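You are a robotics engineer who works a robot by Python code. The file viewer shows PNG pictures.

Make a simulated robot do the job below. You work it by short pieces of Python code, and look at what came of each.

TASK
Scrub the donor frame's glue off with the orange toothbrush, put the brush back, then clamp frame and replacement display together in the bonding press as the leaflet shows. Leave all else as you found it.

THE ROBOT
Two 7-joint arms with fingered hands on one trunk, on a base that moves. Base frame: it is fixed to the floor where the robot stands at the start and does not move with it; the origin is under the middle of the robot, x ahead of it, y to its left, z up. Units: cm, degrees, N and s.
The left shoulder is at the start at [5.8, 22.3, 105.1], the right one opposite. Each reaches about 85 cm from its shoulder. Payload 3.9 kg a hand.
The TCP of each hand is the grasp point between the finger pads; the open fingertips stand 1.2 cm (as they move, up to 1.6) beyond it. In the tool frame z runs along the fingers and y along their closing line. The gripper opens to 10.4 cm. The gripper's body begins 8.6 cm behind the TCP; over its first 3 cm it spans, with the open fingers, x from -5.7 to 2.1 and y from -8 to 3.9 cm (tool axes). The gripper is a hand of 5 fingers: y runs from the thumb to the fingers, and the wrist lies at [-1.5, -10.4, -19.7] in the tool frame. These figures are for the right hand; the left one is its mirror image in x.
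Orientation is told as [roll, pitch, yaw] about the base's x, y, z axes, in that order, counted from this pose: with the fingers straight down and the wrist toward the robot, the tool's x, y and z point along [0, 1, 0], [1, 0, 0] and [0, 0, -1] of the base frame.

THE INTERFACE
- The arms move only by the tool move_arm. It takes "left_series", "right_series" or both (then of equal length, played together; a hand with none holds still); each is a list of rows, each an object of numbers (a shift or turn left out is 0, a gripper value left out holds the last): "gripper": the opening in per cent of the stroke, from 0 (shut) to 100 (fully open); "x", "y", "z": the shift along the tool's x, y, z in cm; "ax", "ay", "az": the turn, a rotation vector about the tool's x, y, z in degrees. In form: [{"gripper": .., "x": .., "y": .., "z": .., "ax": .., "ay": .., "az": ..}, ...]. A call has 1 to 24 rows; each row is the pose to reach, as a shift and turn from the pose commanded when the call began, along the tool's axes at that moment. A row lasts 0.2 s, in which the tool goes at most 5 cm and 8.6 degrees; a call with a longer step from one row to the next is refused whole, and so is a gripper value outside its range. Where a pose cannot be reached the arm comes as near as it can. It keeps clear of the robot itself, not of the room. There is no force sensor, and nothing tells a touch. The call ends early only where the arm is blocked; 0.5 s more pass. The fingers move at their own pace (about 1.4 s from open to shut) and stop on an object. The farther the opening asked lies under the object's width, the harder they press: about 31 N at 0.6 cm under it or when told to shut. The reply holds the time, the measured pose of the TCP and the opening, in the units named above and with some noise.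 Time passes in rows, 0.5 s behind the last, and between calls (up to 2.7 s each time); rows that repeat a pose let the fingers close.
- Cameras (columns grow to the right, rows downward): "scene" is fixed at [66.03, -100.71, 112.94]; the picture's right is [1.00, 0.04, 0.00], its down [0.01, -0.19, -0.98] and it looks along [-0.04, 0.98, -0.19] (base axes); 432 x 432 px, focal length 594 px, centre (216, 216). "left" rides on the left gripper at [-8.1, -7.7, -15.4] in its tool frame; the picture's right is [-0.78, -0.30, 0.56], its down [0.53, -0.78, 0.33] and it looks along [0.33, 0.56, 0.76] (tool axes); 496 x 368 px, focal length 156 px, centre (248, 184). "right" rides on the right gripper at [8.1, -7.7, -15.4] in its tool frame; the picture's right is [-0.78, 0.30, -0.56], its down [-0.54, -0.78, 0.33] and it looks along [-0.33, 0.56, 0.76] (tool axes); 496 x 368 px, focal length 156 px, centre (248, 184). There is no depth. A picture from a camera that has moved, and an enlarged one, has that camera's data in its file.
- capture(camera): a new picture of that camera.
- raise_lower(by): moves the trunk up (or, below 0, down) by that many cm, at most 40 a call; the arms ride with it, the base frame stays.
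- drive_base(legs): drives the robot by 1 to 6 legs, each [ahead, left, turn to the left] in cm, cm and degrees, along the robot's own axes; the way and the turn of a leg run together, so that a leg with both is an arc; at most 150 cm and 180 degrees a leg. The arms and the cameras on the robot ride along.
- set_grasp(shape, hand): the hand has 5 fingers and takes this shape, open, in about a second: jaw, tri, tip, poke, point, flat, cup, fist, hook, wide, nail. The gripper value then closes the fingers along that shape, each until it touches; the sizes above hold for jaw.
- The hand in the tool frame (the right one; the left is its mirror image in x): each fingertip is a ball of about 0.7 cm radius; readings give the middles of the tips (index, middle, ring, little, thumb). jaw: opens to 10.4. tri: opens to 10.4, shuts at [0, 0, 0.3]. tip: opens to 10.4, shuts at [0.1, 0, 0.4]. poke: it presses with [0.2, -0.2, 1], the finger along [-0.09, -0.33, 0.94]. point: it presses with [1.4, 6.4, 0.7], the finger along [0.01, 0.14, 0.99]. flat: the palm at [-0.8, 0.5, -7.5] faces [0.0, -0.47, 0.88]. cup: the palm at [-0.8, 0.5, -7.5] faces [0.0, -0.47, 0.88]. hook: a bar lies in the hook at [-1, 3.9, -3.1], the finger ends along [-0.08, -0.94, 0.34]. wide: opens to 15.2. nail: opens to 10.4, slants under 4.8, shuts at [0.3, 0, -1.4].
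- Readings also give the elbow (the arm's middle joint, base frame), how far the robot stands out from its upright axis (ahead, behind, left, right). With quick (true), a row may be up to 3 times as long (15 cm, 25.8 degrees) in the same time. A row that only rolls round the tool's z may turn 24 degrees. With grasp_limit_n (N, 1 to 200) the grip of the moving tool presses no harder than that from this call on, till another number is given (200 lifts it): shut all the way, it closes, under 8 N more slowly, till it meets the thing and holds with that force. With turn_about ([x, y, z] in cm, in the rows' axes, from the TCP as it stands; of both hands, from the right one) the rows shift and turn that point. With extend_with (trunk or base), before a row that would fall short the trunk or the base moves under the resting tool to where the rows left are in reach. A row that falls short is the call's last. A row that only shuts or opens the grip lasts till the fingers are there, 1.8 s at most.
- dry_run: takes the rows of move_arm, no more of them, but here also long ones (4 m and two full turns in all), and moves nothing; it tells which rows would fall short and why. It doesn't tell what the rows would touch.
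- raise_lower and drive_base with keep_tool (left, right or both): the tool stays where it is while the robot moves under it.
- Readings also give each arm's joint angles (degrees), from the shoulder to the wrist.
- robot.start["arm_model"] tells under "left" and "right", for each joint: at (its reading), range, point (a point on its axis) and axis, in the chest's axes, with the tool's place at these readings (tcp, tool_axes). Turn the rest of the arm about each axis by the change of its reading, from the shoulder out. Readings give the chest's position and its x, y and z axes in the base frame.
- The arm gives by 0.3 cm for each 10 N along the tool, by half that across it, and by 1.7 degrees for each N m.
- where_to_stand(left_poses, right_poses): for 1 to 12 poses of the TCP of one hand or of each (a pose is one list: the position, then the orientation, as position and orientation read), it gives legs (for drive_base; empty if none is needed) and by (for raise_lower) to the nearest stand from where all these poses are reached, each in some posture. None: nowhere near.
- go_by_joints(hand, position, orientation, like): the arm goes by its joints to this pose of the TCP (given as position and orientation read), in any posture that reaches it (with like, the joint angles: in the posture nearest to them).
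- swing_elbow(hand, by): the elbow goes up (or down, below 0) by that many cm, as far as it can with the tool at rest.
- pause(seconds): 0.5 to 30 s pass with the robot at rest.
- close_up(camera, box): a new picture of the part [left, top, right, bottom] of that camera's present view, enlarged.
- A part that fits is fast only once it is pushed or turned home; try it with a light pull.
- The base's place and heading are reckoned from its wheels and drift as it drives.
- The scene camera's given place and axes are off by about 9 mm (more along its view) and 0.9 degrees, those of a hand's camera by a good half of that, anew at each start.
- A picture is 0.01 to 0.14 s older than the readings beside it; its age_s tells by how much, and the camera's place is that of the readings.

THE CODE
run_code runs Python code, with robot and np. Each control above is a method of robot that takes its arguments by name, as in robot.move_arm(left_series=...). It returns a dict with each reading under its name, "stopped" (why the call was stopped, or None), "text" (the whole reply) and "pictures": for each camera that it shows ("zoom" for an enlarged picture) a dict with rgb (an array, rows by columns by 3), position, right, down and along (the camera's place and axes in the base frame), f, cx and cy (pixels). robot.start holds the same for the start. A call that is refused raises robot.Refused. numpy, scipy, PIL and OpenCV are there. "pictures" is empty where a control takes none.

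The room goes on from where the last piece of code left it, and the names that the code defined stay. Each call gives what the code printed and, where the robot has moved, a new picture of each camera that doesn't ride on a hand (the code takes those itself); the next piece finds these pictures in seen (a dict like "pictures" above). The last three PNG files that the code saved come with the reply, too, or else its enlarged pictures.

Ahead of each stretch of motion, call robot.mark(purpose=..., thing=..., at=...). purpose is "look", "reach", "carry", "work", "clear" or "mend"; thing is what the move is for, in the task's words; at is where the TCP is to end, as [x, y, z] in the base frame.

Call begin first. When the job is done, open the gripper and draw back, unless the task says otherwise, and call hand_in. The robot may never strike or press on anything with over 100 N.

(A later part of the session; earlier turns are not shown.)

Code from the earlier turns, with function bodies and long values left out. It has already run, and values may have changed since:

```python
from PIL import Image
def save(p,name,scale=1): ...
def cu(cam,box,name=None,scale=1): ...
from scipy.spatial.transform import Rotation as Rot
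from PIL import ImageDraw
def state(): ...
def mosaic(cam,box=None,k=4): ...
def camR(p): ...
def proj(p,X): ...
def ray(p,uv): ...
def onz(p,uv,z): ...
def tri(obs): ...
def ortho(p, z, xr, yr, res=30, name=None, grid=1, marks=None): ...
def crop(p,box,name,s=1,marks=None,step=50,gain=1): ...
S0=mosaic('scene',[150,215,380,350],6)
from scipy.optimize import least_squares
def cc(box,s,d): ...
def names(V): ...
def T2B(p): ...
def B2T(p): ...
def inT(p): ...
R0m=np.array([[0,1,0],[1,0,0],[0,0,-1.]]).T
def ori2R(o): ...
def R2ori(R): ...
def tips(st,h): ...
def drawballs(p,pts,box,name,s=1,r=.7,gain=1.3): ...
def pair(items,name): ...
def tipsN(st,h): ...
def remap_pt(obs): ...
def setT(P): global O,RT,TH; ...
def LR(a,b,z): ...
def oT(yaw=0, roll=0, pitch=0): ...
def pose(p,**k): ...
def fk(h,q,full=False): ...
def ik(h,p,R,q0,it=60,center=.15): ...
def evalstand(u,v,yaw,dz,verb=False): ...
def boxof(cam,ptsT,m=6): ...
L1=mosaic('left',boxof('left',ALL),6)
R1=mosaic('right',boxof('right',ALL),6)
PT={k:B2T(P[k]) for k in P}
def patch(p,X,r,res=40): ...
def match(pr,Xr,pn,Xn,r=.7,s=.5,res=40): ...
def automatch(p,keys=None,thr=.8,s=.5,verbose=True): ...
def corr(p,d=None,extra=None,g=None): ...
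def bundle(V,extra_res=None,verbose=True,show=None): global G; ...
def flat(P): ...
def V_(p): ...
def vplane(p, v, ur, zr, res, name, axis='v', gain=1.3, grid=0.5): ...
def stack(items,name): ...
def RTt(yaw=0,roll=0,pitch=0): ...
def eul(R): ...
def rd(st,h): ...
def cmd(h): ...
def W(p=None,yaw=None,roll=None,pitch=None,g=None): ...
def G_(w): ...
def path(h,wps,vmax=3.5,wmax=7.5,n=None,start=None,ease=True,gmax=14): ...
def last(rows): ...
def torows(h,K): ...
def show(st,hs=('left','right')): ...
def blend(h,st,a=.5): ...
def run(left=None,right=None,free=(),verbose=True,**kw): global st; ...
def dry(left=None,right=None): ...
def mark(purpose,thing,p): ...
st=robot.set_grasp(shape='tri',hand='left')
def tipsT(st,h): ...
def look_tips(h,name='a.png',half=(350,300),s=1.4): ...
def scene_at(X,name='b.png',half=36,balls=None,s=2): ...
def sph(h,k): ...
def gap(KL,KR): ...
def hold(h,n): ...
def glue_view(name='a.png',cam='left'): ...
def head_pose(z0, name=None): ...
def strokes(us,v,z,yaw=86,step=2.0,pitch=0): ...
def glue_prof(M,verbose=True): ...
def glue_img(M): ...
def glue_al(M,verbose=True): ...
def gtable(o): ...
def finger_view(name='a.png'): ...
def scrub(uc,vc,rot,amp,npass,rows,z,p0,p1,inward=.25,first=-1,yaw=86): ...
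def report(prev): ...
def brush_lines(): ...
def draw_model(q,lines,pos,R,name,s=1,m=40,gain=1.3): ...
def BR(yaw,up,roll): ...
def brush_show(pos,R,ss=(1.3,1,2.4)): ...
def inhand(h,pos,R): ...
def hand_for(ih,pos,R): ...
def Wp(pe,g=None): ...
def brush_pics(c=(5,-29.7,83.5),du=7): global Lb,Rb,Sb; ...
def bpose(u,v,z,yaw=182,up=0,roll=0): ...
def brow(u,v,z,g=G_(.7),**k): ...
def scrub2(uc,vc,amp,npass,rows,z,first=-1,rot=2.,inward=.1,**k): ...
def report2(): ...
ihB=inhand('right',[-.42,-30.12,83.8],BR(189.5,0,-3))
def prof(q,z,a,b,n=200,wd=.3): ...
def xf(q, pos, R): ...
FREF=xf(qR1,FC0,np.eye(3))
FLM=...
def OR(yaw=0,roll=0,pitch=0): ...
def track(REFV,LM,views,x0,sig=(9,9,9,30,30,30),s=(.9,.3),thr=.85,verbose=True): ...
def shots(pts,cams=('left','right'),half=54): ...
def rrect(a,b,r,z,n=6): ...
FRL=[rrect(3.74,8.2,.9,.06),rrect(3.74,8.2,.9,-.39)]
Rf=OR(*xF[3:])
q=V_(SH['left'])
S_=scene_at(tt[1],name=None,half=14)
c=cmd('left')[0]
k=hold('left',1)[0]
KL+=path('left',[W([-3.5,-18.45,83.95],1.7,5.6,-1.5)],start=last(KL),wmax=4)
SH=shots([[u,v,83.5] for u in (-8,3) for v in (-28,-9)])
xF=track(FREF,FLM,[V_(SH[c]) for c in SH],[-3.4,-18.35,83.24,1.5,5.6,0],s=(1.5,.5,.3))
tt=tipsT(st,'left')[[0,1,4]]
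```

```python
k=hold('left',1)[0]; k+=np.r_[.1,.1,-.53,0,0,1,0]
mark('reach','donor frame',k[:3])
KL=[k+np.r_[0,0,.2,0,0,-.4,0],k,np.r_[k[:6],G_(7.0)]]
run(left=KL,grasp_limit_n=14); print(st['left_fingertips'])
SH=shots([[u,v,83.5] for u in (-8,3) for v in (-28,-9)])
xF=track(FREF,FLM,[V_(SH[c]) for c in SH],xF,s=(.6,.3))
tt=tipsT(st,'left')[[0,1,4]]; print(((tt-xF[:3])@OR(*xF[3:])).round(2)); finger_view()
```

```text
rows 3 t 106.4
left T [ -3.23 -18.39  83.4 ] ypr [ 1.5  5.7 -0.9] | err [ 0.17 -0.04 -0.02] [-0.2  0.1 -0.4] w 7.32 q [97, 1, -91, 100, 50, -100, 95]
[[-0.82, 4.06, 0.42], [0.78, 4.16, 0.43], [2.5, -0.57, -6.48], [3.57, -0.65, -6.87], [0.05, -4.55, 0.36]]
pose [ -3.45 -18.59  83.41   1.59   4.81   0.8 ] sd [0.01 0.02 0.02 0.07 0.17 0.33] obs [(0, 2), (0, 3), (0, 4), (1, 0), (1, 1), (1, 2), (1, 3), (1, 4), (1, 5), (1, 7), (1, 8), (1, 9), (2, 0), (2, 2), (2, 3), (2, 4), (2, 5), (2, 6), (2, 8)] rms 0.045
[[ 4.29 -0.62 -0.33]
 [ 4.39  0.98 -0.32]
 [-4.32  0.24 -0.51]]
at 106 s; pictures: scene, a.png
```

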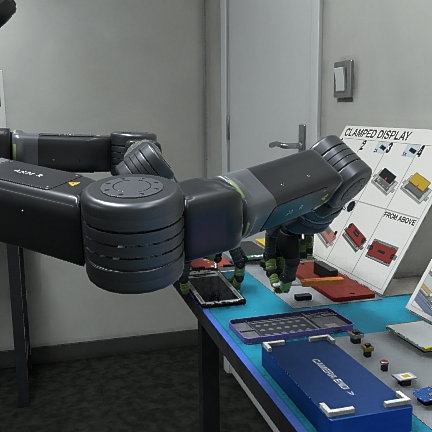

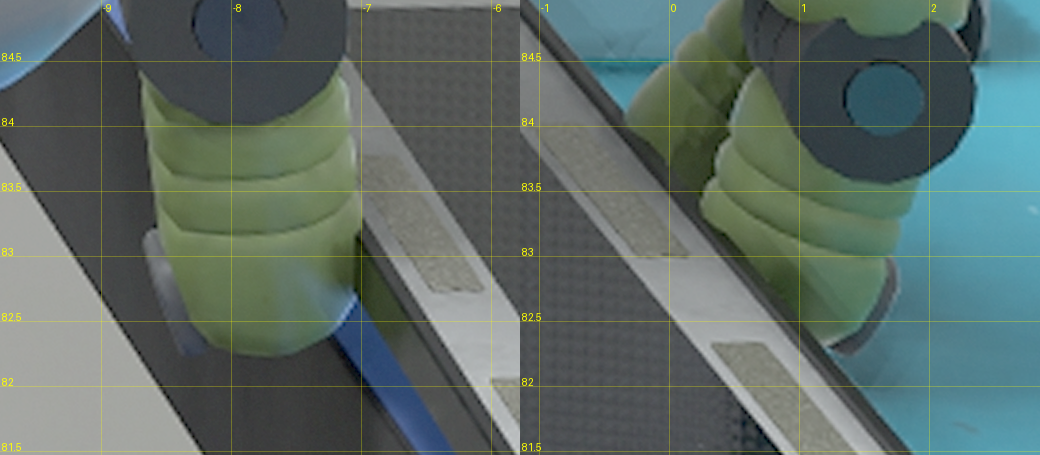

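```python
p_,R_=rd(st,'right'); bp=p_+R_@ihB[0]; bR=R_@ihB[1]; print(bp.round(2),Rot.from_matrix(bR).as_euler('ZYX',degrees=True).round(1))
pts=[[bp[0]+a,bp[1]+b,bp[2]] for a in (-5,7.5) for b in (-2,2)]
Lb=mosaic('left',boxof('left',pts),6); Rb=mosaic('right',boxof('right',pts),6); Sb=scene_at(bp+[1.3,0,0],name=None,half=50)
brush_show(bp,bR)
```

```text
[  7.84 -30.2   86.3 ] [-177.7   -0.4   -1.2]
at 106 s; pictures: a.png, b.png, c.png
```

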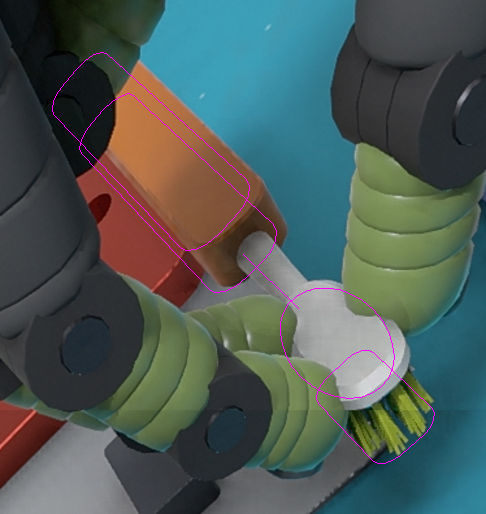

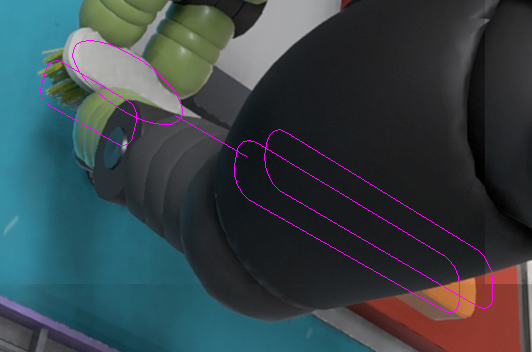

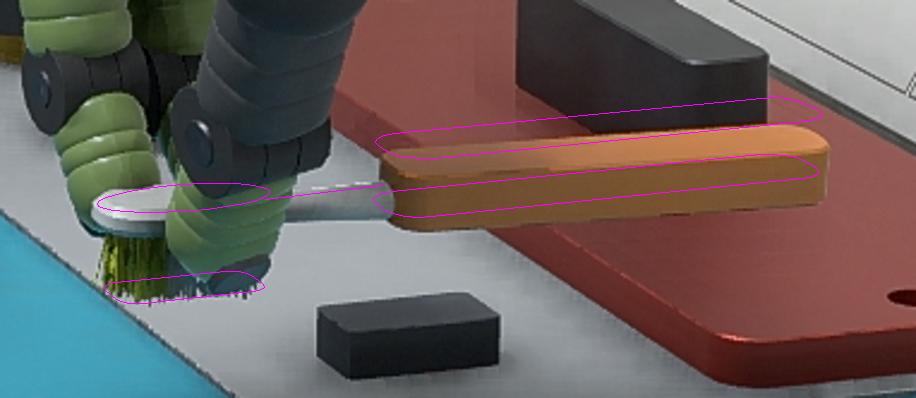

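```python
ihB=inhand('right',[7.8,-30.35,86.15],BR(181,1.3,0))
ihF=inhand('left',xF[:3],OR(*xF[3:])); print(ihF[0].round(2))
peF=hand_for(ihF,[0,0,85.6],OR()); print(peF)
c=cmd('left')[0]
KL=path('left',[W(c+[0,-.3,1.6],roll=4.5),W([-2.2,-17.3,88.5],peF[1][0],peF[1][1],peF[1][2]),W([-.3,-9,88.9]),W(peF[0]+[0,-.4,2.8]),Wp(peF)],vmax=2.6)
peB=hand_for(ihB,[9.78,-22.05,84.4],BR(90,0,0)); print(peB)
KR=path('right',[W([7.5,-28,86.6],52),W(peB[0]+[0,-1.5,1.4],12),Wp(peB)],n=len(KL)-4); KR=hold('right',4)+KR
print(len(KL),len(KR),gap(KL,KR)); dry(left=KL,right=KR)
for k in KL:
    Rh=RTt(*k[3:6]); p=k[:3]+Rh@ihF[0]; R=Rh@ihF[1]; print((p+R@[0,8.2,-.39]).round(1),(p+R@[0,-8.2,-.39]).round(1),end=' | ')
```

```text
[-0.19 -0.22 -0.03]
(array([ 0.22096938,  0.19364999, 85.58100415]), array([ 0.05284627,  0.86871602, -1.67096579]))
(array([  9.61687864, -18.94262661,  84.51953275]), array([ 0.05700539, -1.20294663, -7.10173431]))
12 19 [ 5.2  5.2  6.2  8.3 10.5 12.8 15.  16.2 16.6 17.  15.5 13.2 10.8  8.6  6.7  5.5  4.   2.8  2.6]
every row is in reach
left fingertips at the last pose, as now bent (base frame): [[62.8, 15.6, 85.4], [62.3, 17.2, 85.4], [57.2, 17.2, 92.1], [56.7, 18.2, 92.6], [54.2, 13.7, 85.2]]
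right fingertips at the last pose, as now bent (base frame): [[74.4, 1.0, 84.4], [74.7, -0.7, 84.5], [72.9, -2.7, 91.1], [73.0, -3.9, 91.5], [72.6, -0.4, 84.4]]
[ -3.9 -10.6  84.4] [ -3.4 -26.9  83.2] | [ -3.5 -10.4  86.5] [ -3.2 -26.8  85.9] | [-2.4 -9.3 88.1] [ -2.4 -25.7  88.1] | [-1.6 -7.  88.4] [ -1.6 -23.4  88.4] | [-1.1 -4.7 88.5] [ -1.1 -21.1  88.5] | [-0.7 -2.3 88.5] [ -0.7 -18.7  88.5] | [-0.4  0.2 88.5] [ -0.4 -16.2  88.5] | [-0.3  2.6 88.5] [ -0.3 -13.8  88.5] | [-0.1  5.  88.4] [ -0.1 -11.4  88.4] | [-0.   7.4 88.1] [-0.  -9.  88.1] | [-0.   8.2 86. ] [ 0.  -8.2 86. ] | [-0.   8.2 85.2] [ 0.  -8.2 85.2] |
at 106 s; pictures: scene
```

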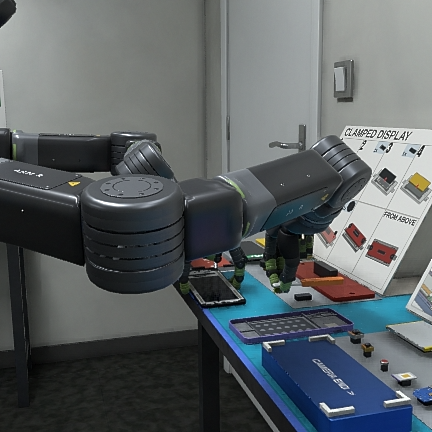

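```python
KL=path('left',[W(c+[0,-.35,1.6],roll=4.5),W([-2.6,-18.3,88.4],peF[1][0],peF[1][1],peF[1][2]),W([-.3,-9,88.9]),W(peF[0]+[0,-.3,2.8]),Wp(peF)],vmax=2.0)
KR=path('right',[W([7.5,-28,86.6],52),W(peB[0]+[0,-1.5,1.4],12),Wp(peB)]); KR=hold('right',4)+KR
print(len(KL),len(KR),gap(KL,KR))
mark('carry','orange toothbrush',peB[0])
run(left=KL,right=KR); print(st['left_fingertips'],st['right_fingertips'])
p_,R_=rd(st,'right'); bp=p_+R_@ihB[0]; bR=R_@ihB[1]; print(bp.round(2),Rot.from_matrix(bR).as_euler('ZYX',degrees=True).round(1))
pts=[[bp[0]+b,bp[1]+a,bp[2]] for a in (5,-7.5) for b in (-2,2)]
Lb=mosaic('left',boxof('left',pts),6); Rb=mosaic('right',boxof('right',pts),6); Sb=scene_at(bp+[0,-1.3,-.5],name=None,half=32)
brush_show(bp,bR,(1.3,1,2))
```

```text
15 19 [ 5.2  5.1  5.2  6.3  8.1  9.8 11.5 12.2 12.2 12.1 11.9 11.4 10.6  8.5  6.7  5.5  4.   2.8  2.6]
rows 19 t 111.5
left T [ 0.26  0.17 85.54] ypr [ 0.2  0.7 -1.8] | err [ 0.04 -0.03 -0.04] [ 0.1 -0.2 -0.1] w 7.1 q [96, 37, -86, 120, 50, -87, 81]
right T [  9.46 -19.1   84.43] ypr [ 0.1 -1.2 -7.2] | err [-0.16 -0.16 -0.09] [ 0.   0.  -0.1] w 1.32 q [99, 33, -93, 104, 45, -76, 78]
[[-0.82, 4.06, 0.42], [0.91, 4.08, 0.35], [2.45, -0.52, -6.13], [3.65, -0.65, -6.78], [-0.04, -4.45, 0.3]] [[0.7, 1.33, 0.24], [-0.9, 1.07, 0.28], [-2.47, -0.4, -6.56], [-3.66, -0.58, -7.0], [-0.02, -0.79, 0.09]]
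[  9.63 -22.21  84.31] [90.  -0.  -0.1]
at 112 s; pictures: scene, a.png, b.png, c.png
```

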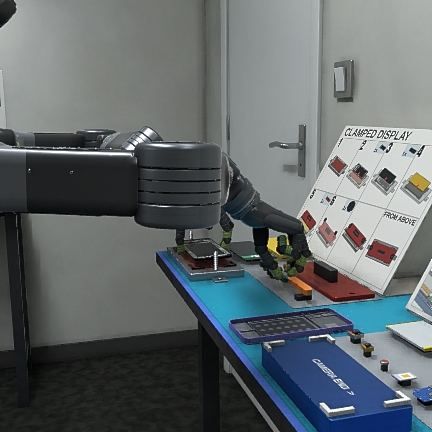

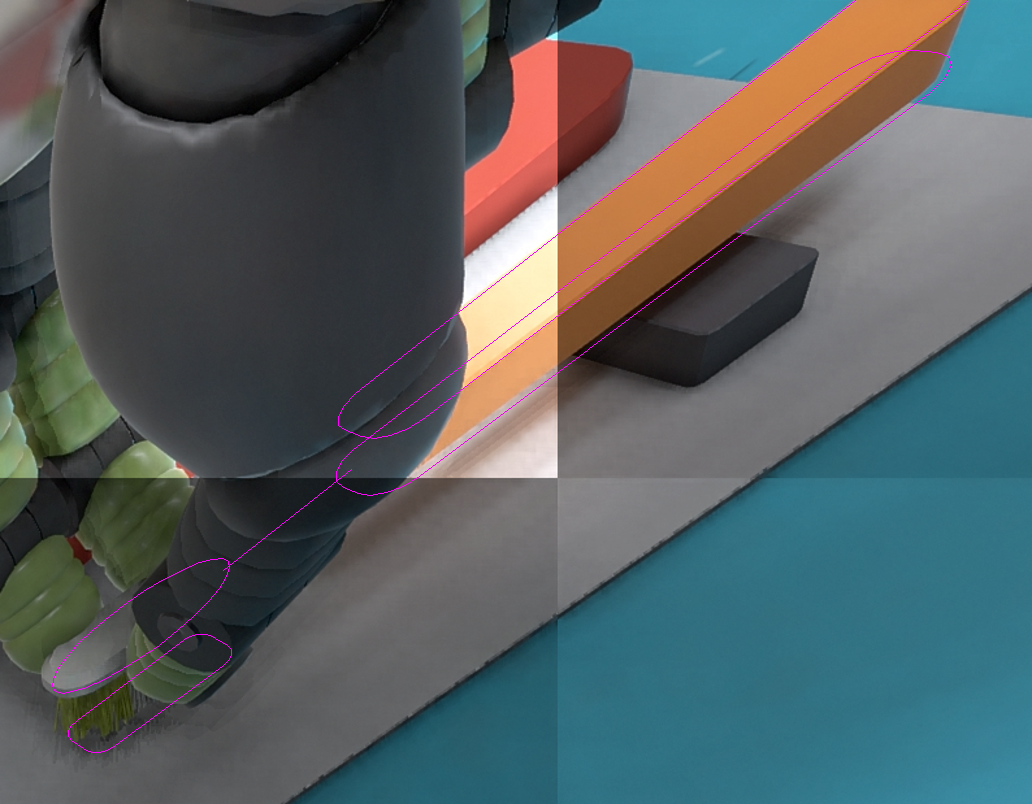

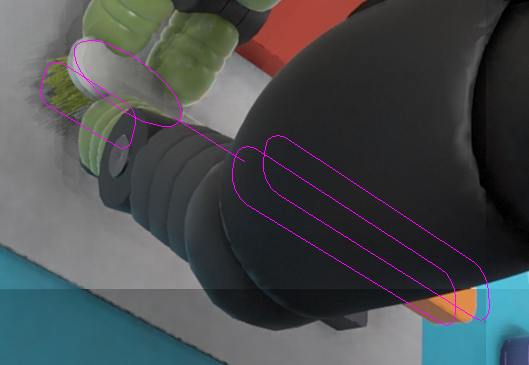

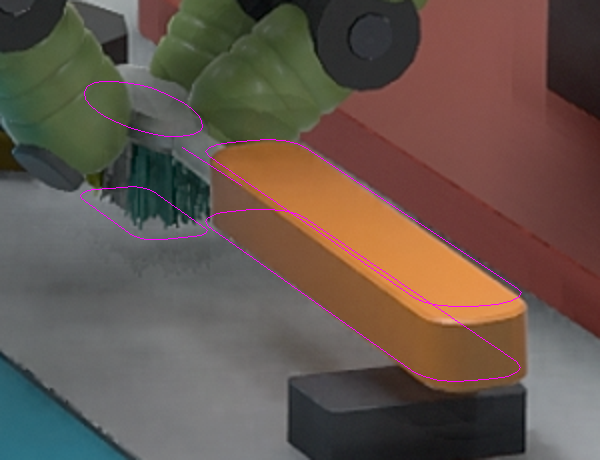

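```python
k=hold('right',1)[0]; k1=k+np.r_[.14,.15,-1.0,0,-1.7,0,0]
mark('carry','orange toothbrush',k1[:3])
KR=path('right',[W(k1[:3],*k1[3:6])],vmax=.5)
KR+=[np.r_[k1[:6],G_(2.9)]]
run(right=KR)
c=cmd('right')[0]
KR=path('right',[W(c+[0,0,2.5]),W([6,-22,92],10,0,-2),W([1,-24,96],20,0,0)])
mark('clear','orange toothbrush',KR[-1][:3]); print(gap(hold('left',1),KR))
run(right=KR,free=('right',))
pts=[[9.8+b,-22+a,83.5] for a in (5,-7.5) for b in (-2,2)]
Lb=mosaic('left',boxof('left',pts),6); Rb=mosaic('right',boxof('right',pts),6); Sb=scene_at([9.8,-23.3,83],name=None,half=32)
brush_show([9.78,-22.05,83.5],BR(90,0,0),(.7,1.3,2))
```

```text
rows 5 t 113.9
right T [  9.67 -18.72  83.6 ] ypr [ 0.2 -2.9 -7.1] | err [-0.09  0.08  0.08] [ 0.1  0.  -0. ] w 2.87 q [98, 32, -94, 102, 44, -76, 78]
[2.6 2.2 2.8 4.4 6.4 8.6 9.3]
rows 7 t 115.8
right T [  1.08 -24.07  96.21] ypr [20.  -0.1 -0.3] | err [ 0.08 -0.07  0.21] [-0.  -0.1 -0.3] w 3.02 q [111, 50, -83, 116, 76, -76, 49]
at 116 s; pictures: scene, a.png, b.png, c.png
```

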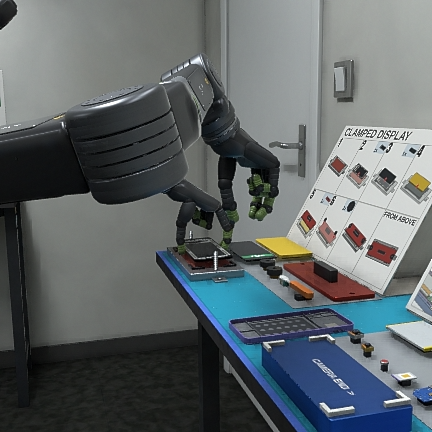

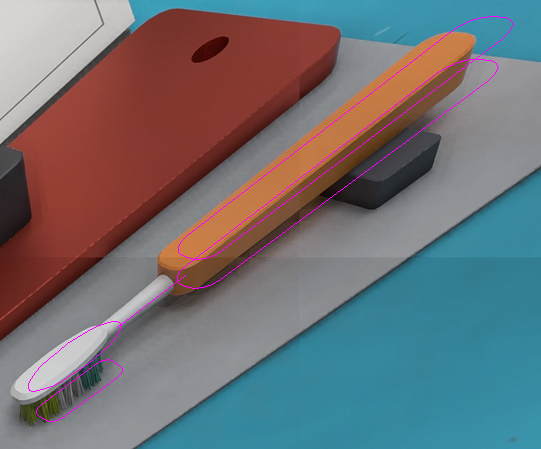

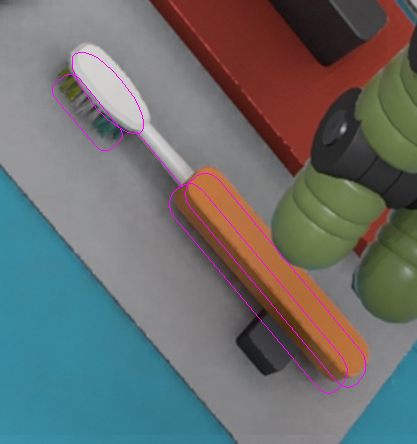

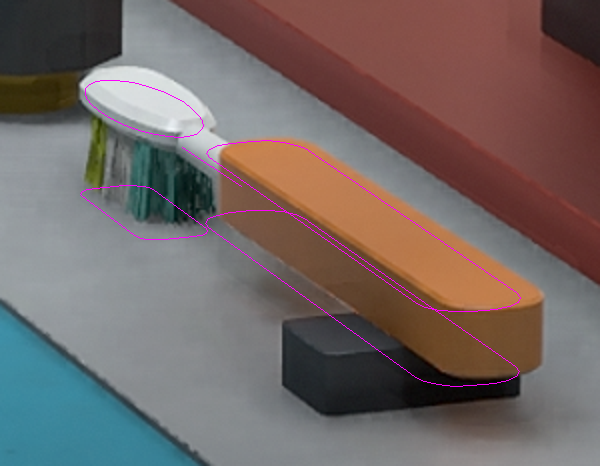

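```python
STATIC=['dot','nut1','nut2','dcam','TOP','tCA','tRA','tD','ph1','ph2']
def register(M,keys=None,verbose=True):
    M.pop('E',None); o=automatch(M,keys or STATIC,.9,verbose=verbose)
    if len(o)<2 or M['cam']=='scene': return o
    ks=list(o); X=np.array([PT[k] for k in ks]); uv=np.array([o[k] for k in ks])
    f=lambda e: np.r_[(proj(inT(corr(M,None,e)),X)-uv).ravel()/.8,e/np.array([.06]*3+[.13]*3)]
    s=least_squares(f,np.zeros(6),loss='soft_l1'); M['E']=s.x
    if verbose: print('  E',s.x.round(2),'res',np.abs(s.fun[:-6]).max().round(1))
    return o
BRK=[np.array([[su*u,sv*v,83.97] for u,v in [(3.84,5.9),(3.84,8.3),(1.8,8.3),(1.8,8.77),(4.3,8.77),(4.3,5.9),(3.84,5.9)]]) for su in (-1,1) for sv in (-1,1)]
PRESS=[[u,v,84] for u in (-6,12) for v in (-14,11)]
def overlay(M,items,name,s=1,m=30,gain=1.4,focus=None):
    q=V_(M); H,Wd=q['rgb'].shape[:2]
    A=proj(q,np.array(focus,float)) if focus is not None else np.vstack([proj(q,l) for l,c in items])
    box=[int(max(0,A[:,0].min()-m)),int(max(0,A[:,1].min()-m)),int(min(Wd,A[:,0].max()+m)),int(min(H,A[:,1].max()+m))]
    I=Image.fromarray(np.clip(255*(q['rgb']/255.)**(1/gain),0,255).astype(np.uint8)).crop(box); I=I.resize((int(I.width*s),int(I.height*s)),Image.BICUBIC); d=ImageDraw.Draw(I)
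    for l,c in items: d.line([tuple(x) for x in (proj(q,l)-box[:2])*s],fill=c)
    I.save(name)
def placed(L,x): return [(x[:3]+l@OR(*x[3:]).T,(255,0,255)) for l in L]
BRI=[(b,(255,255,0)) for b in BRK]
SH=shots(PRESS); SH['scene']=scene_at([0,0,85],name=None,half=45)
for c in SH: register(SH[c])
p_,R_=rd(st,'left'); x0=np.r_[p_+R_@ihF[0],eul(R_@ihF[1]@R0m)]; print(x0.round(2))
xF=track(FREF,FLM,[V_(SH[c]) for c in SH],x0,s=(.8,.3))
for c,n,s in (('left','a',1.1),('right','b',1.2),('scene','c',2.2)): overlay(SH[c],placed(FRL,xF)+BRI,n+'.png',s)
```

```text
nut1 [-0.06  0.14] 0.99; nut2 [-0.03  0.16] 1.00; ph1 [-0.14  0.15] 0.98; dcam [-0.07  0.11] 0.99; TOP [-0.09  0.1 ] 0.97
  E [-0.01 -0.09  0.04  0.01 -0.1  -0.15] res 0.7
nut1 [ 0.08 -0.15] 0.99; nut2 [ 0.06 -0.15] 0.99; ph1 [ 0.08 -0.16] 0.91; dcam [ 0.1  -0.14] 0.98; TOP [ 0.11 -0.13] 0.99
  E [-0.03  0.05 -0.01  0.04  0.07  0.17] res 0.4

[ 0.27 -0.11 85.6   0.13 -0.27  0.07]
pose [ 0.18  0.08 85.38  0.66  1.14 -1.7 ] sd [0.01 0.01 0.01 0.06 0.1  0.27] obs [(0, 2), (0, 3), (0, 4), (1, 0), (1, 2), (1, 3), (1, 4), (2, 0), (2, 2), (2, 3), (2, 4), (2, 5), (2, 6), (2, 8)] rms 0.015
at 116 s; pictures: a.png, b.png, c.png
```

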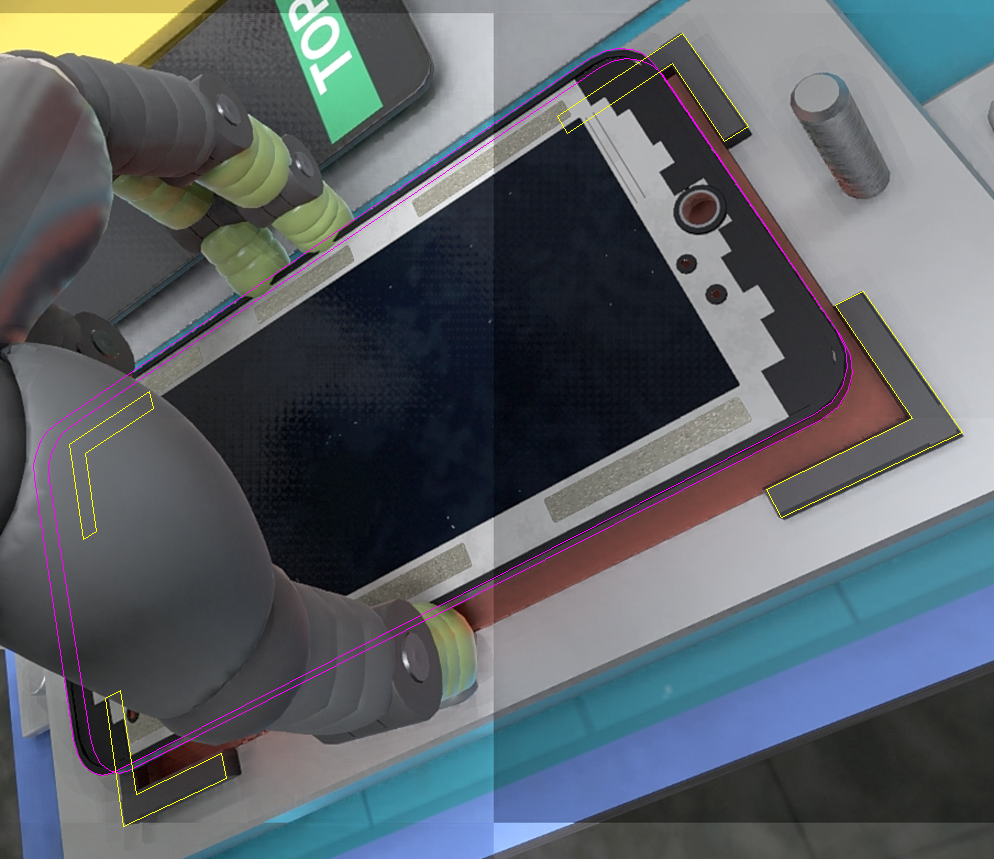

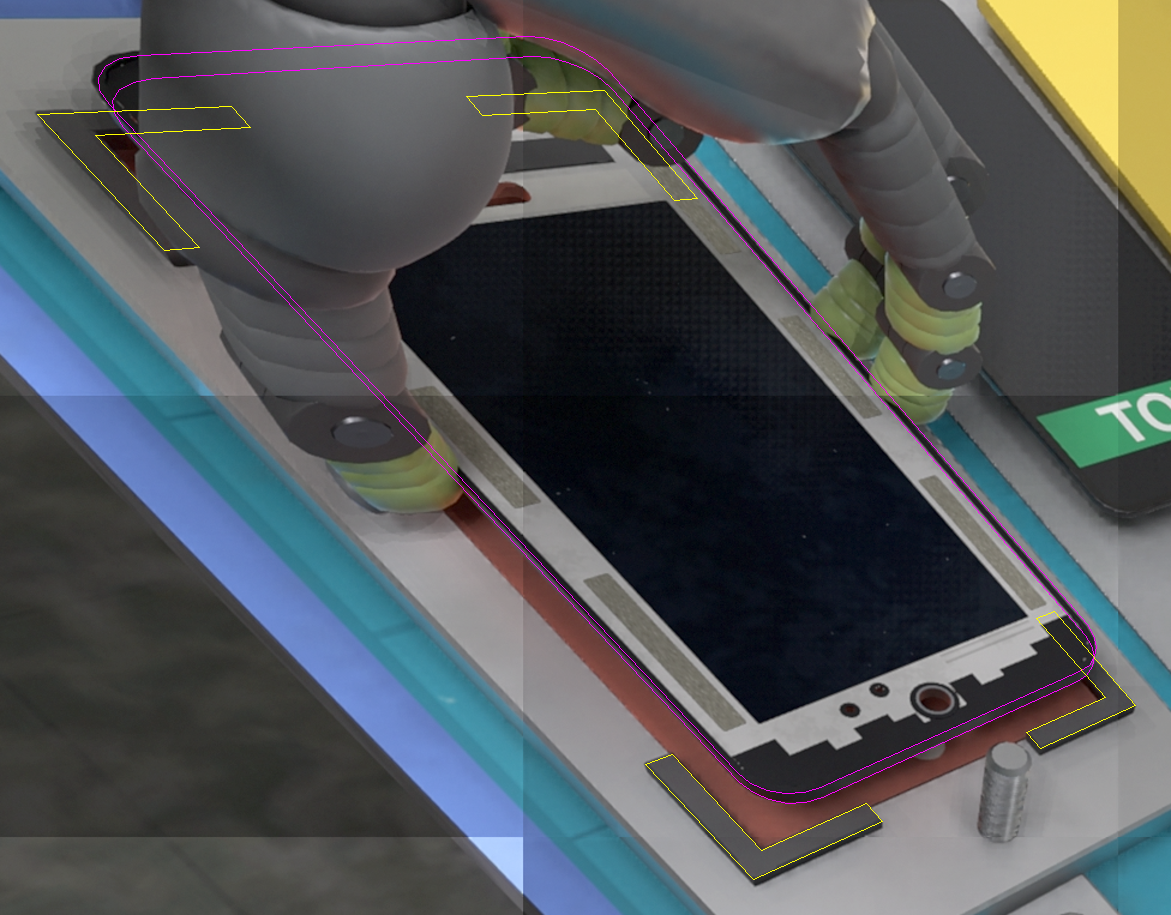

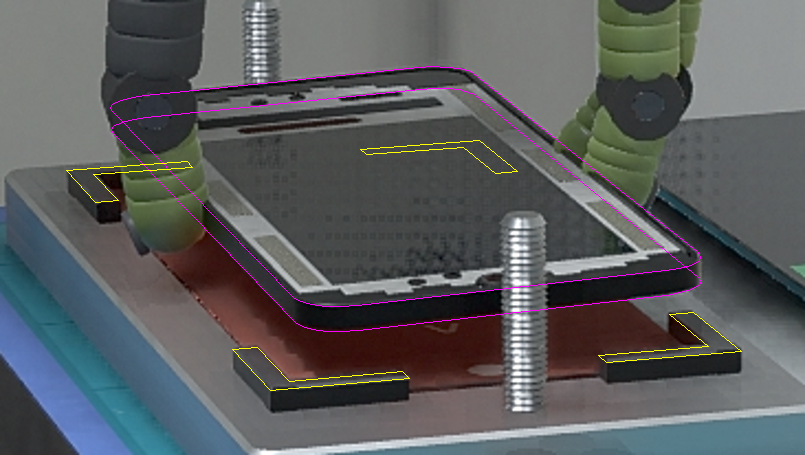

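```python
def corr_to(h,xnow,xdes):
    # command that takes the held thing from its measured pose to the wanted one
    p,e,g=cmd(h); Rc=RTt(*e); dR=OR(*xdes[3:])@OR(*xnow[3:]).T
    return np.array(xdes[:3])+dR@(p-np.array(xnow[:3])),eul(dR@Rc)
pe=corr_to('left',xF,[0,0,84.62,0,1.2,0]); print(pe)
mark('carry','donor frame',pe[0])
run(left=path('left',[Wp(pe)],vmax=.4)); print(tipsT(st,'left')[[0,1,4]].round(2))
def meas_frame(x0,pics=True):
    global SH
    SH=shots(PRESS); SH['scene']=scene_at([0,0,85],name=None,half=45)
    for c in ('left','right'): register(SH[c],verbose=False)
    x=track(FREF,FLM,[V_(SH[c]) for c in SH],x0,s=(.6,.3))
    if pics:
        for c,n,s in (('left','a',1.1),('right','b',1.2),('scene','c',2.2)): overlay(SH[c],placed(FRL,x)+BRI,n+'.png',s)
    return x
xF=meas_frame([0,0,84.62,0,1.2,0])
```

```text
(array([ 0.04823055,  0.11497906, 84.82023872]), array([-0.60744656,  0.93165764,  0.02854712]))
rows 4 t 117.0
left T [ 0.19 -0.07 84.88] ypr [-0.8  1.1 -0.1] | err [ 0.14 -0.19  0.06] [-0.2  0.2 -0.1] w 7.2 q [96, 37, -87, 118, 52, -87, 80]
[[ 4.19 -0.92 84.46]
 [ 4.13  0.78 84.48]
 [-4.33 -0.   84.58]]
pose [-0.07 -0.01 84.71 -0.14  1.67 -0.01] sd [0.01 0.01 0.01 0.06 0.1  0.26] obs [(0, 2), (0, 3), (0, 4), (1, 0), (1, 2), (1, 3), (1, 4), (2, 0), (2, 2), (2, 3), (2, 4), (2, 5), (2, 6), (2, 8)] rms 0.014
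at 117 s; pictures: scene, a.png, b.png, c.png
```

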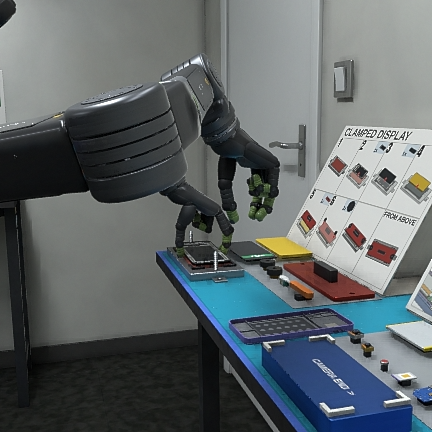

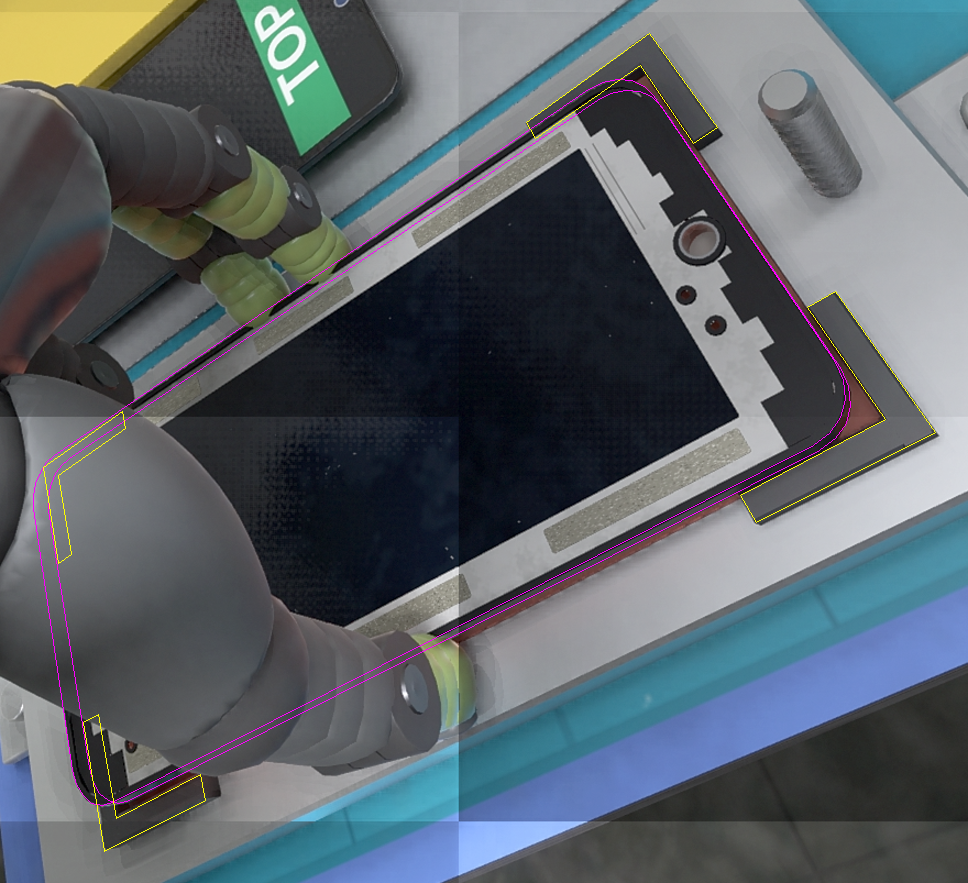

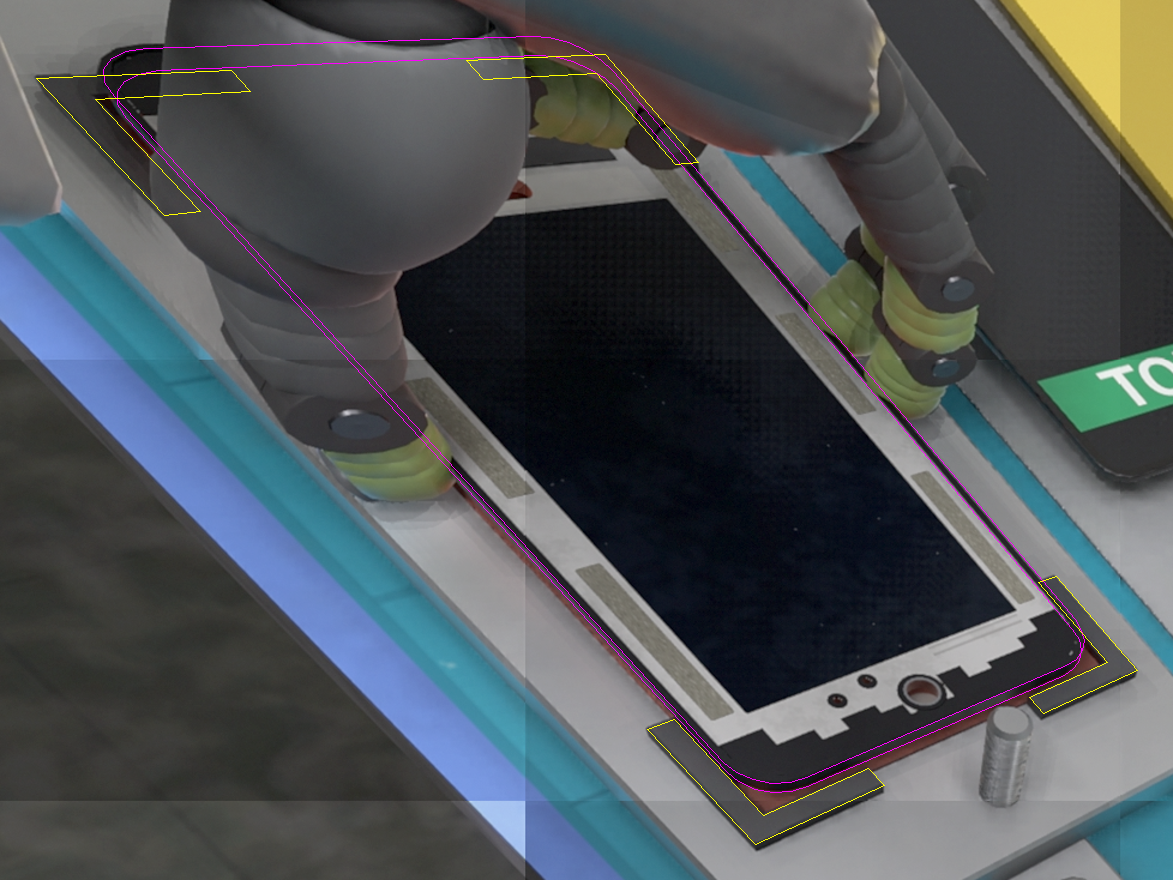

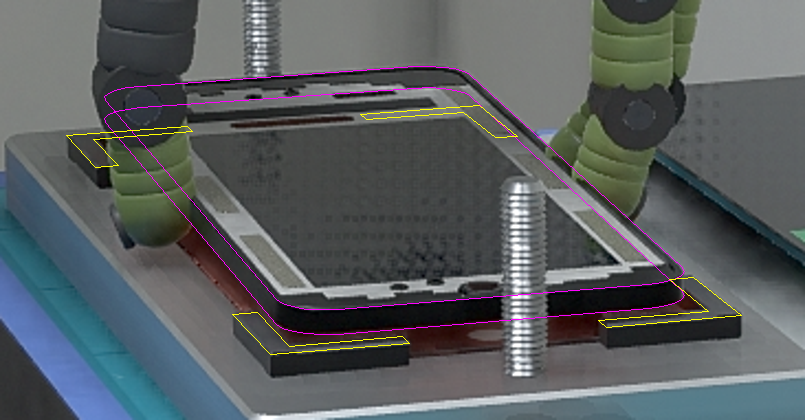

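```python
pe=corr_to('left',xF,[0.01,0,84.38,0,1.5,0])
mark('carry','donor frame',pe[0])
run(left=path('left',[Wp(pe)],vmax=.4)); print(tipsT(st,'left')[[0,1,4]].round(2))
xF=meas_frame([0,0,84.4,0,1.5,0],False); overlay(SH['scene'],placed(FRL,xF)+BRI,'c.png',2.2)
```

```text
rows 3 t 118.0
left T [ 0.32  0.06 84.62] ypr [-0.6  0.6  0.1] | err [ 0.19 -0.06  0.13] [-0.1 -0.2  0.1] w 7.2 q [96, 37, -87, 118, 51, -86, 80]
[[ 4.32 -0.77 84.19]
 [ 4.26  0.93 84.2 ]
 [-4.2   0.11 84.34]]
pose [ 0.05  0.02 84.51 -0.18  1.16 -0.01] sd [0.01 0.01 0.02 0.08 0.13 0.32] obs [(0, 2), (0, 3), (0, 4), (1, 0), (1, 2), (1, 3), (1, 4), (2, 0), (2, 2), (2, 3), (2, 6), (2, 8)] rms 0.018
at 118 s; pictures: scene, c.png
```

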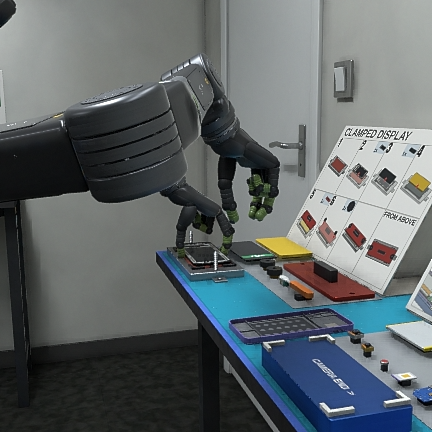

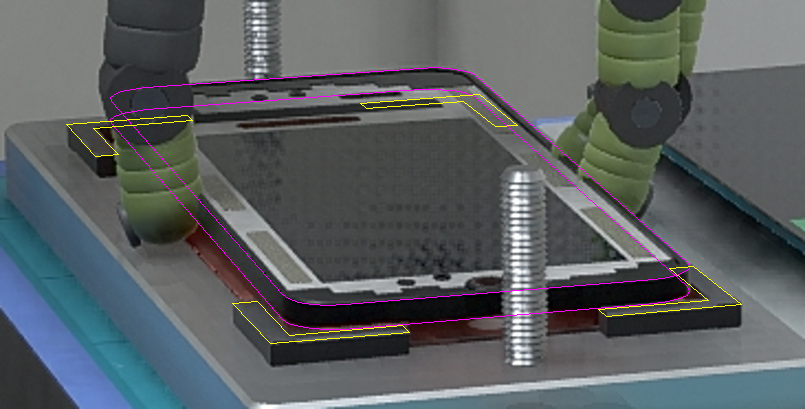

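```python
k=hold('left',1)[0]
KL=[np.r_[k[:6]+[-.1,0,0,0,0,0],G_(7.45)],np.r_[k[:6]+[-.2,0,.08,0,0,0],G_(7.9)],np.r_[k[:6]+[-.22,0,.25,0,0,0],G_(8.4)]]
mark('clear','donor frame',KL[-1][:3])
run(left=KL); print(tipsT(st,'left')[[0,1,4]].round(2))
xF=meas_frame([0,0,84.05,0,0,0])
```

```text
rows 3 t 119.1
left T [-0.04  0.17 84.97] ypr [-0.6  0.6  0.1] | err [0.05 0.05 0.23] [-0.1 -0.2  0.1] w 8.6 q [96, 37, -87, 119, 52, -86, 80]
[[ 4.77 -0.82 84.54]
 [ 4.88  1.04 84.73]
 [-5.26  0.27 84.72]]
pose [-0.22  0.04 84.2  -0.26  0.09  2.27] sd [0.01 0.01 0.01 0.07 0.11 0.24] obs [(0, 2), (0, 3), (0, 4), (1, 0), (1, 2), (1, 3), (1, 4), (1, 8), (2, 0), (2, 1), (2, 2), (2, 3), (2, 7), (2, 8), (2, 9)] rms 0.018
at 119 s; pictures: scene, a.png, b.png, c.png
```

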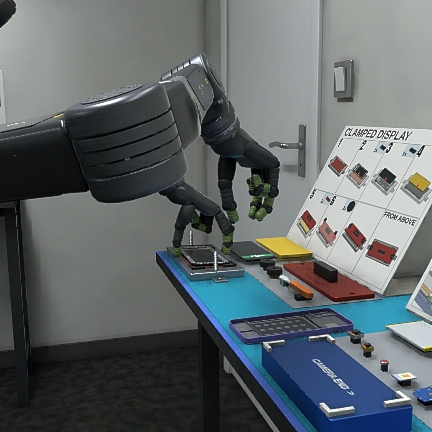

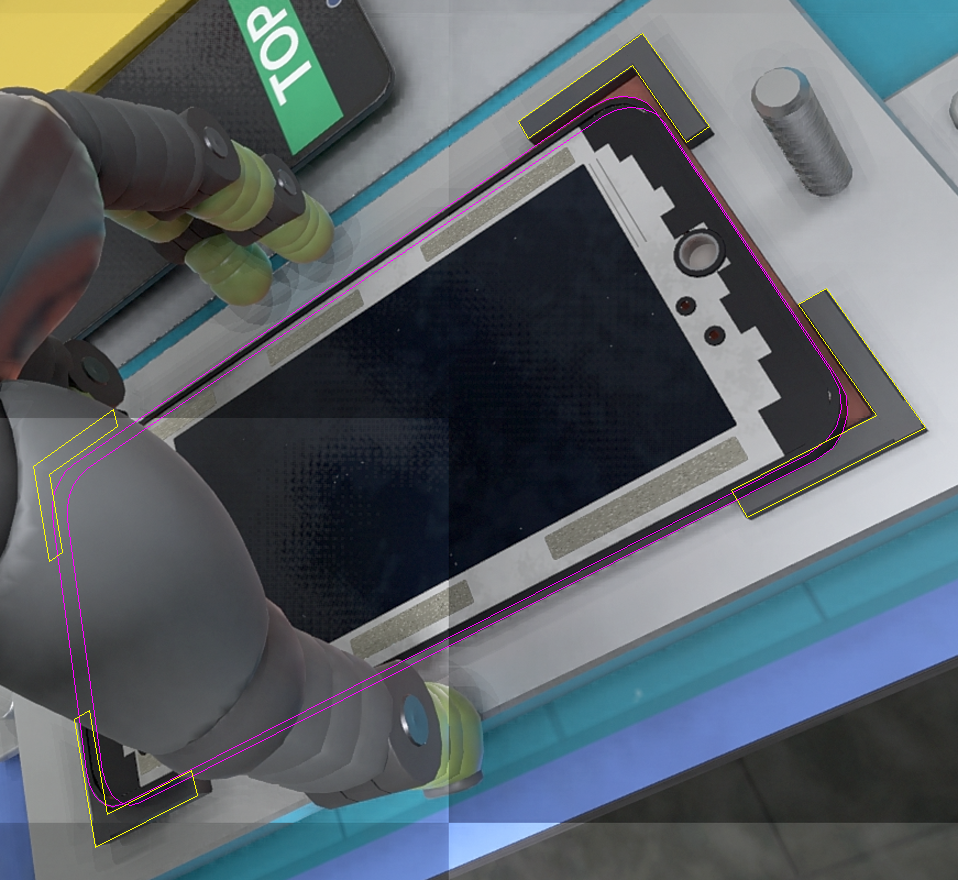

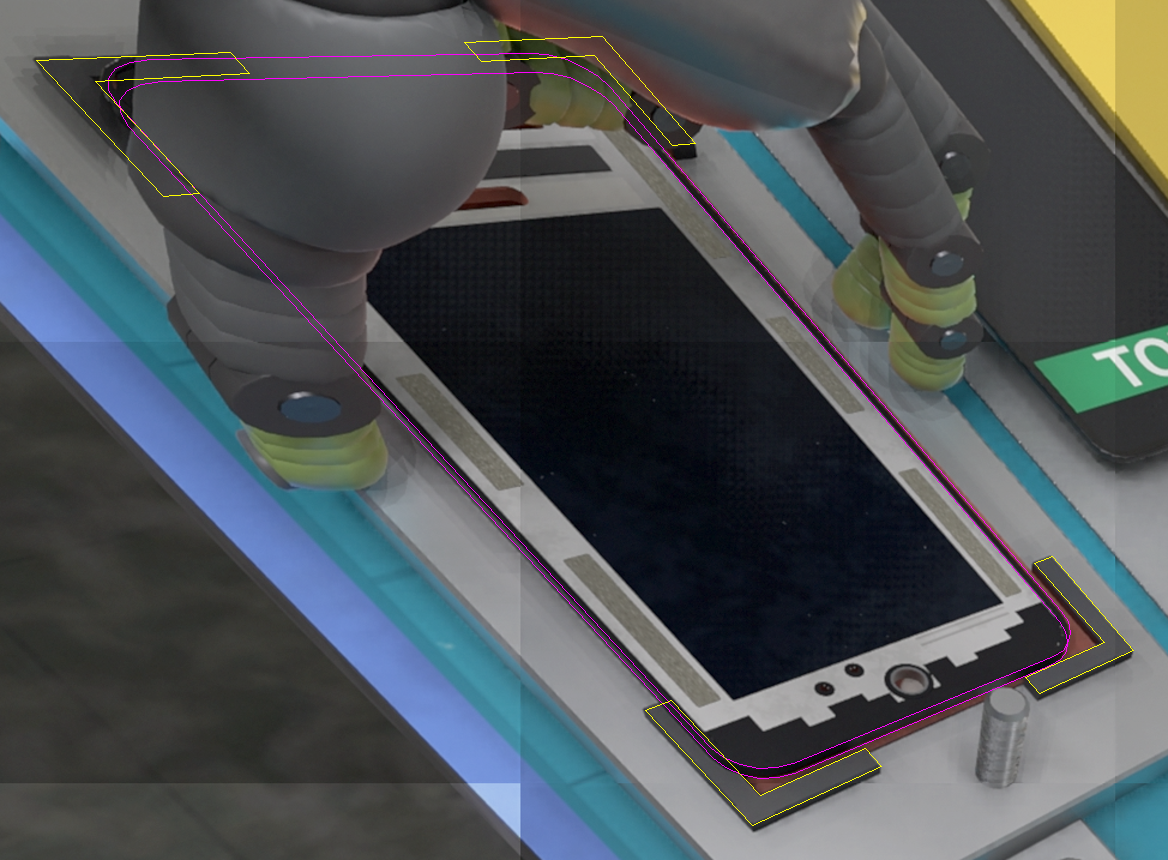

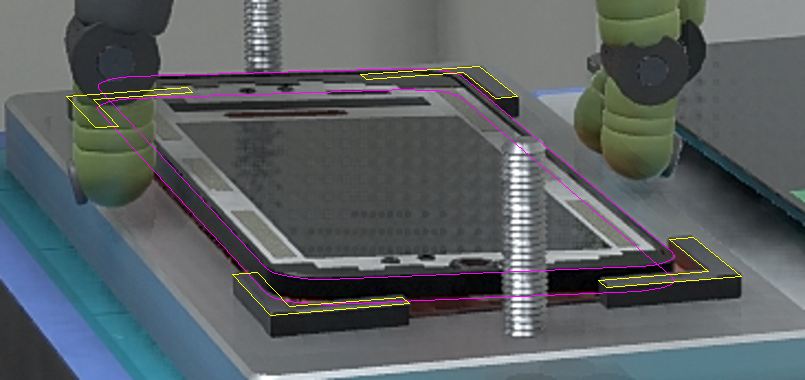

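```python
c=cmd('left')[0]
KL=path('left',[W(c+[1.0,-.1,-.15])],vmax=.35)
mark('mend','donor frame',KL[-1][:3])
run(left=KL); print(tipsT(st,'left')[[0,1,4]].round(2))
xF=meas_frame([0,0,84.05,0,0,0],False); overlay(SH['scene'],placed(FRL,xF)+BRI,'c.png',2.2)
```

```text
rows 5 t 120.6
left T [ 0.97 -0.   84.79] ypr [-0.6  0.6  0.2] | err [ 0.07 -0.03  0.2 ] [-0.1 -0.2  0.2] w 8.43 q [96, 37, -87, 117, 52, -86, 79]
[[ 5.79 -1.   84.35]
 [ 5.9   0.87 84.54]
 [-4.14  0.04 84.51]]
pose [ 0.08  0.01 84.01 -0.03 -0.02 -0.35] sd [0.01 0.01 0.01 0.07 0.11 0.3 ] obs [(0, 2), (0, 3), (0, 4), (1, 0), (1, 2), (1, 3), (1, 4), (2, 0), (2, 2), (2, 3), (2, 5), (2, 6), (2, 8)] rms 0.015
at 121 s; pictures: scene, c.png
```

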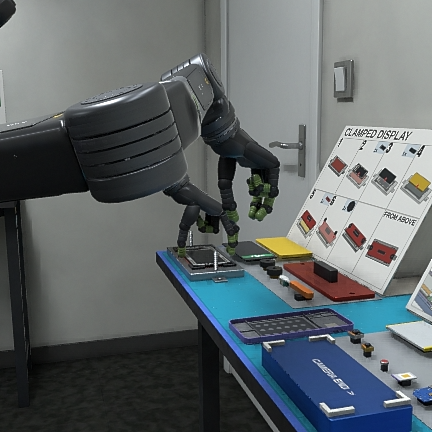

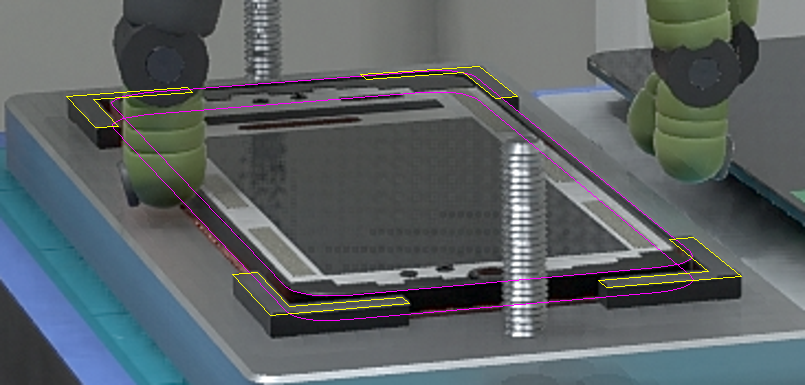

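```python
xFrame=xF.copy()
q1=V_(L1); qR1=V_(R1); St=V_(S0)
_=ortho(q1,83.3,[6.5,15.5],[-4.6,13],62,'a.png',1)
_=ortho(q1,83.66,[14,24],[-4.6,13],62,'b.png',1)
S_=scene_at([14,-3.7,83],name=None,half=38)
vplane(V_(S_),-3.75,[6,24],[81.7,84.3],60,'/tmp/w/1.bmp',gain=1.8)
S_=scene_at([11,-3,82.8],name=None,half=24); vplane(V_(S_),-2.5,[6.5,15.5],[81.7,84],120,'/tmp/w/2.bmp',gain=2.2)
stack(['/tmp/w/1.bmp','/tmp/w/2.bmp'],'c.png')
```

```text
at 121 s; pictures: a.png, b.png, c.png
```

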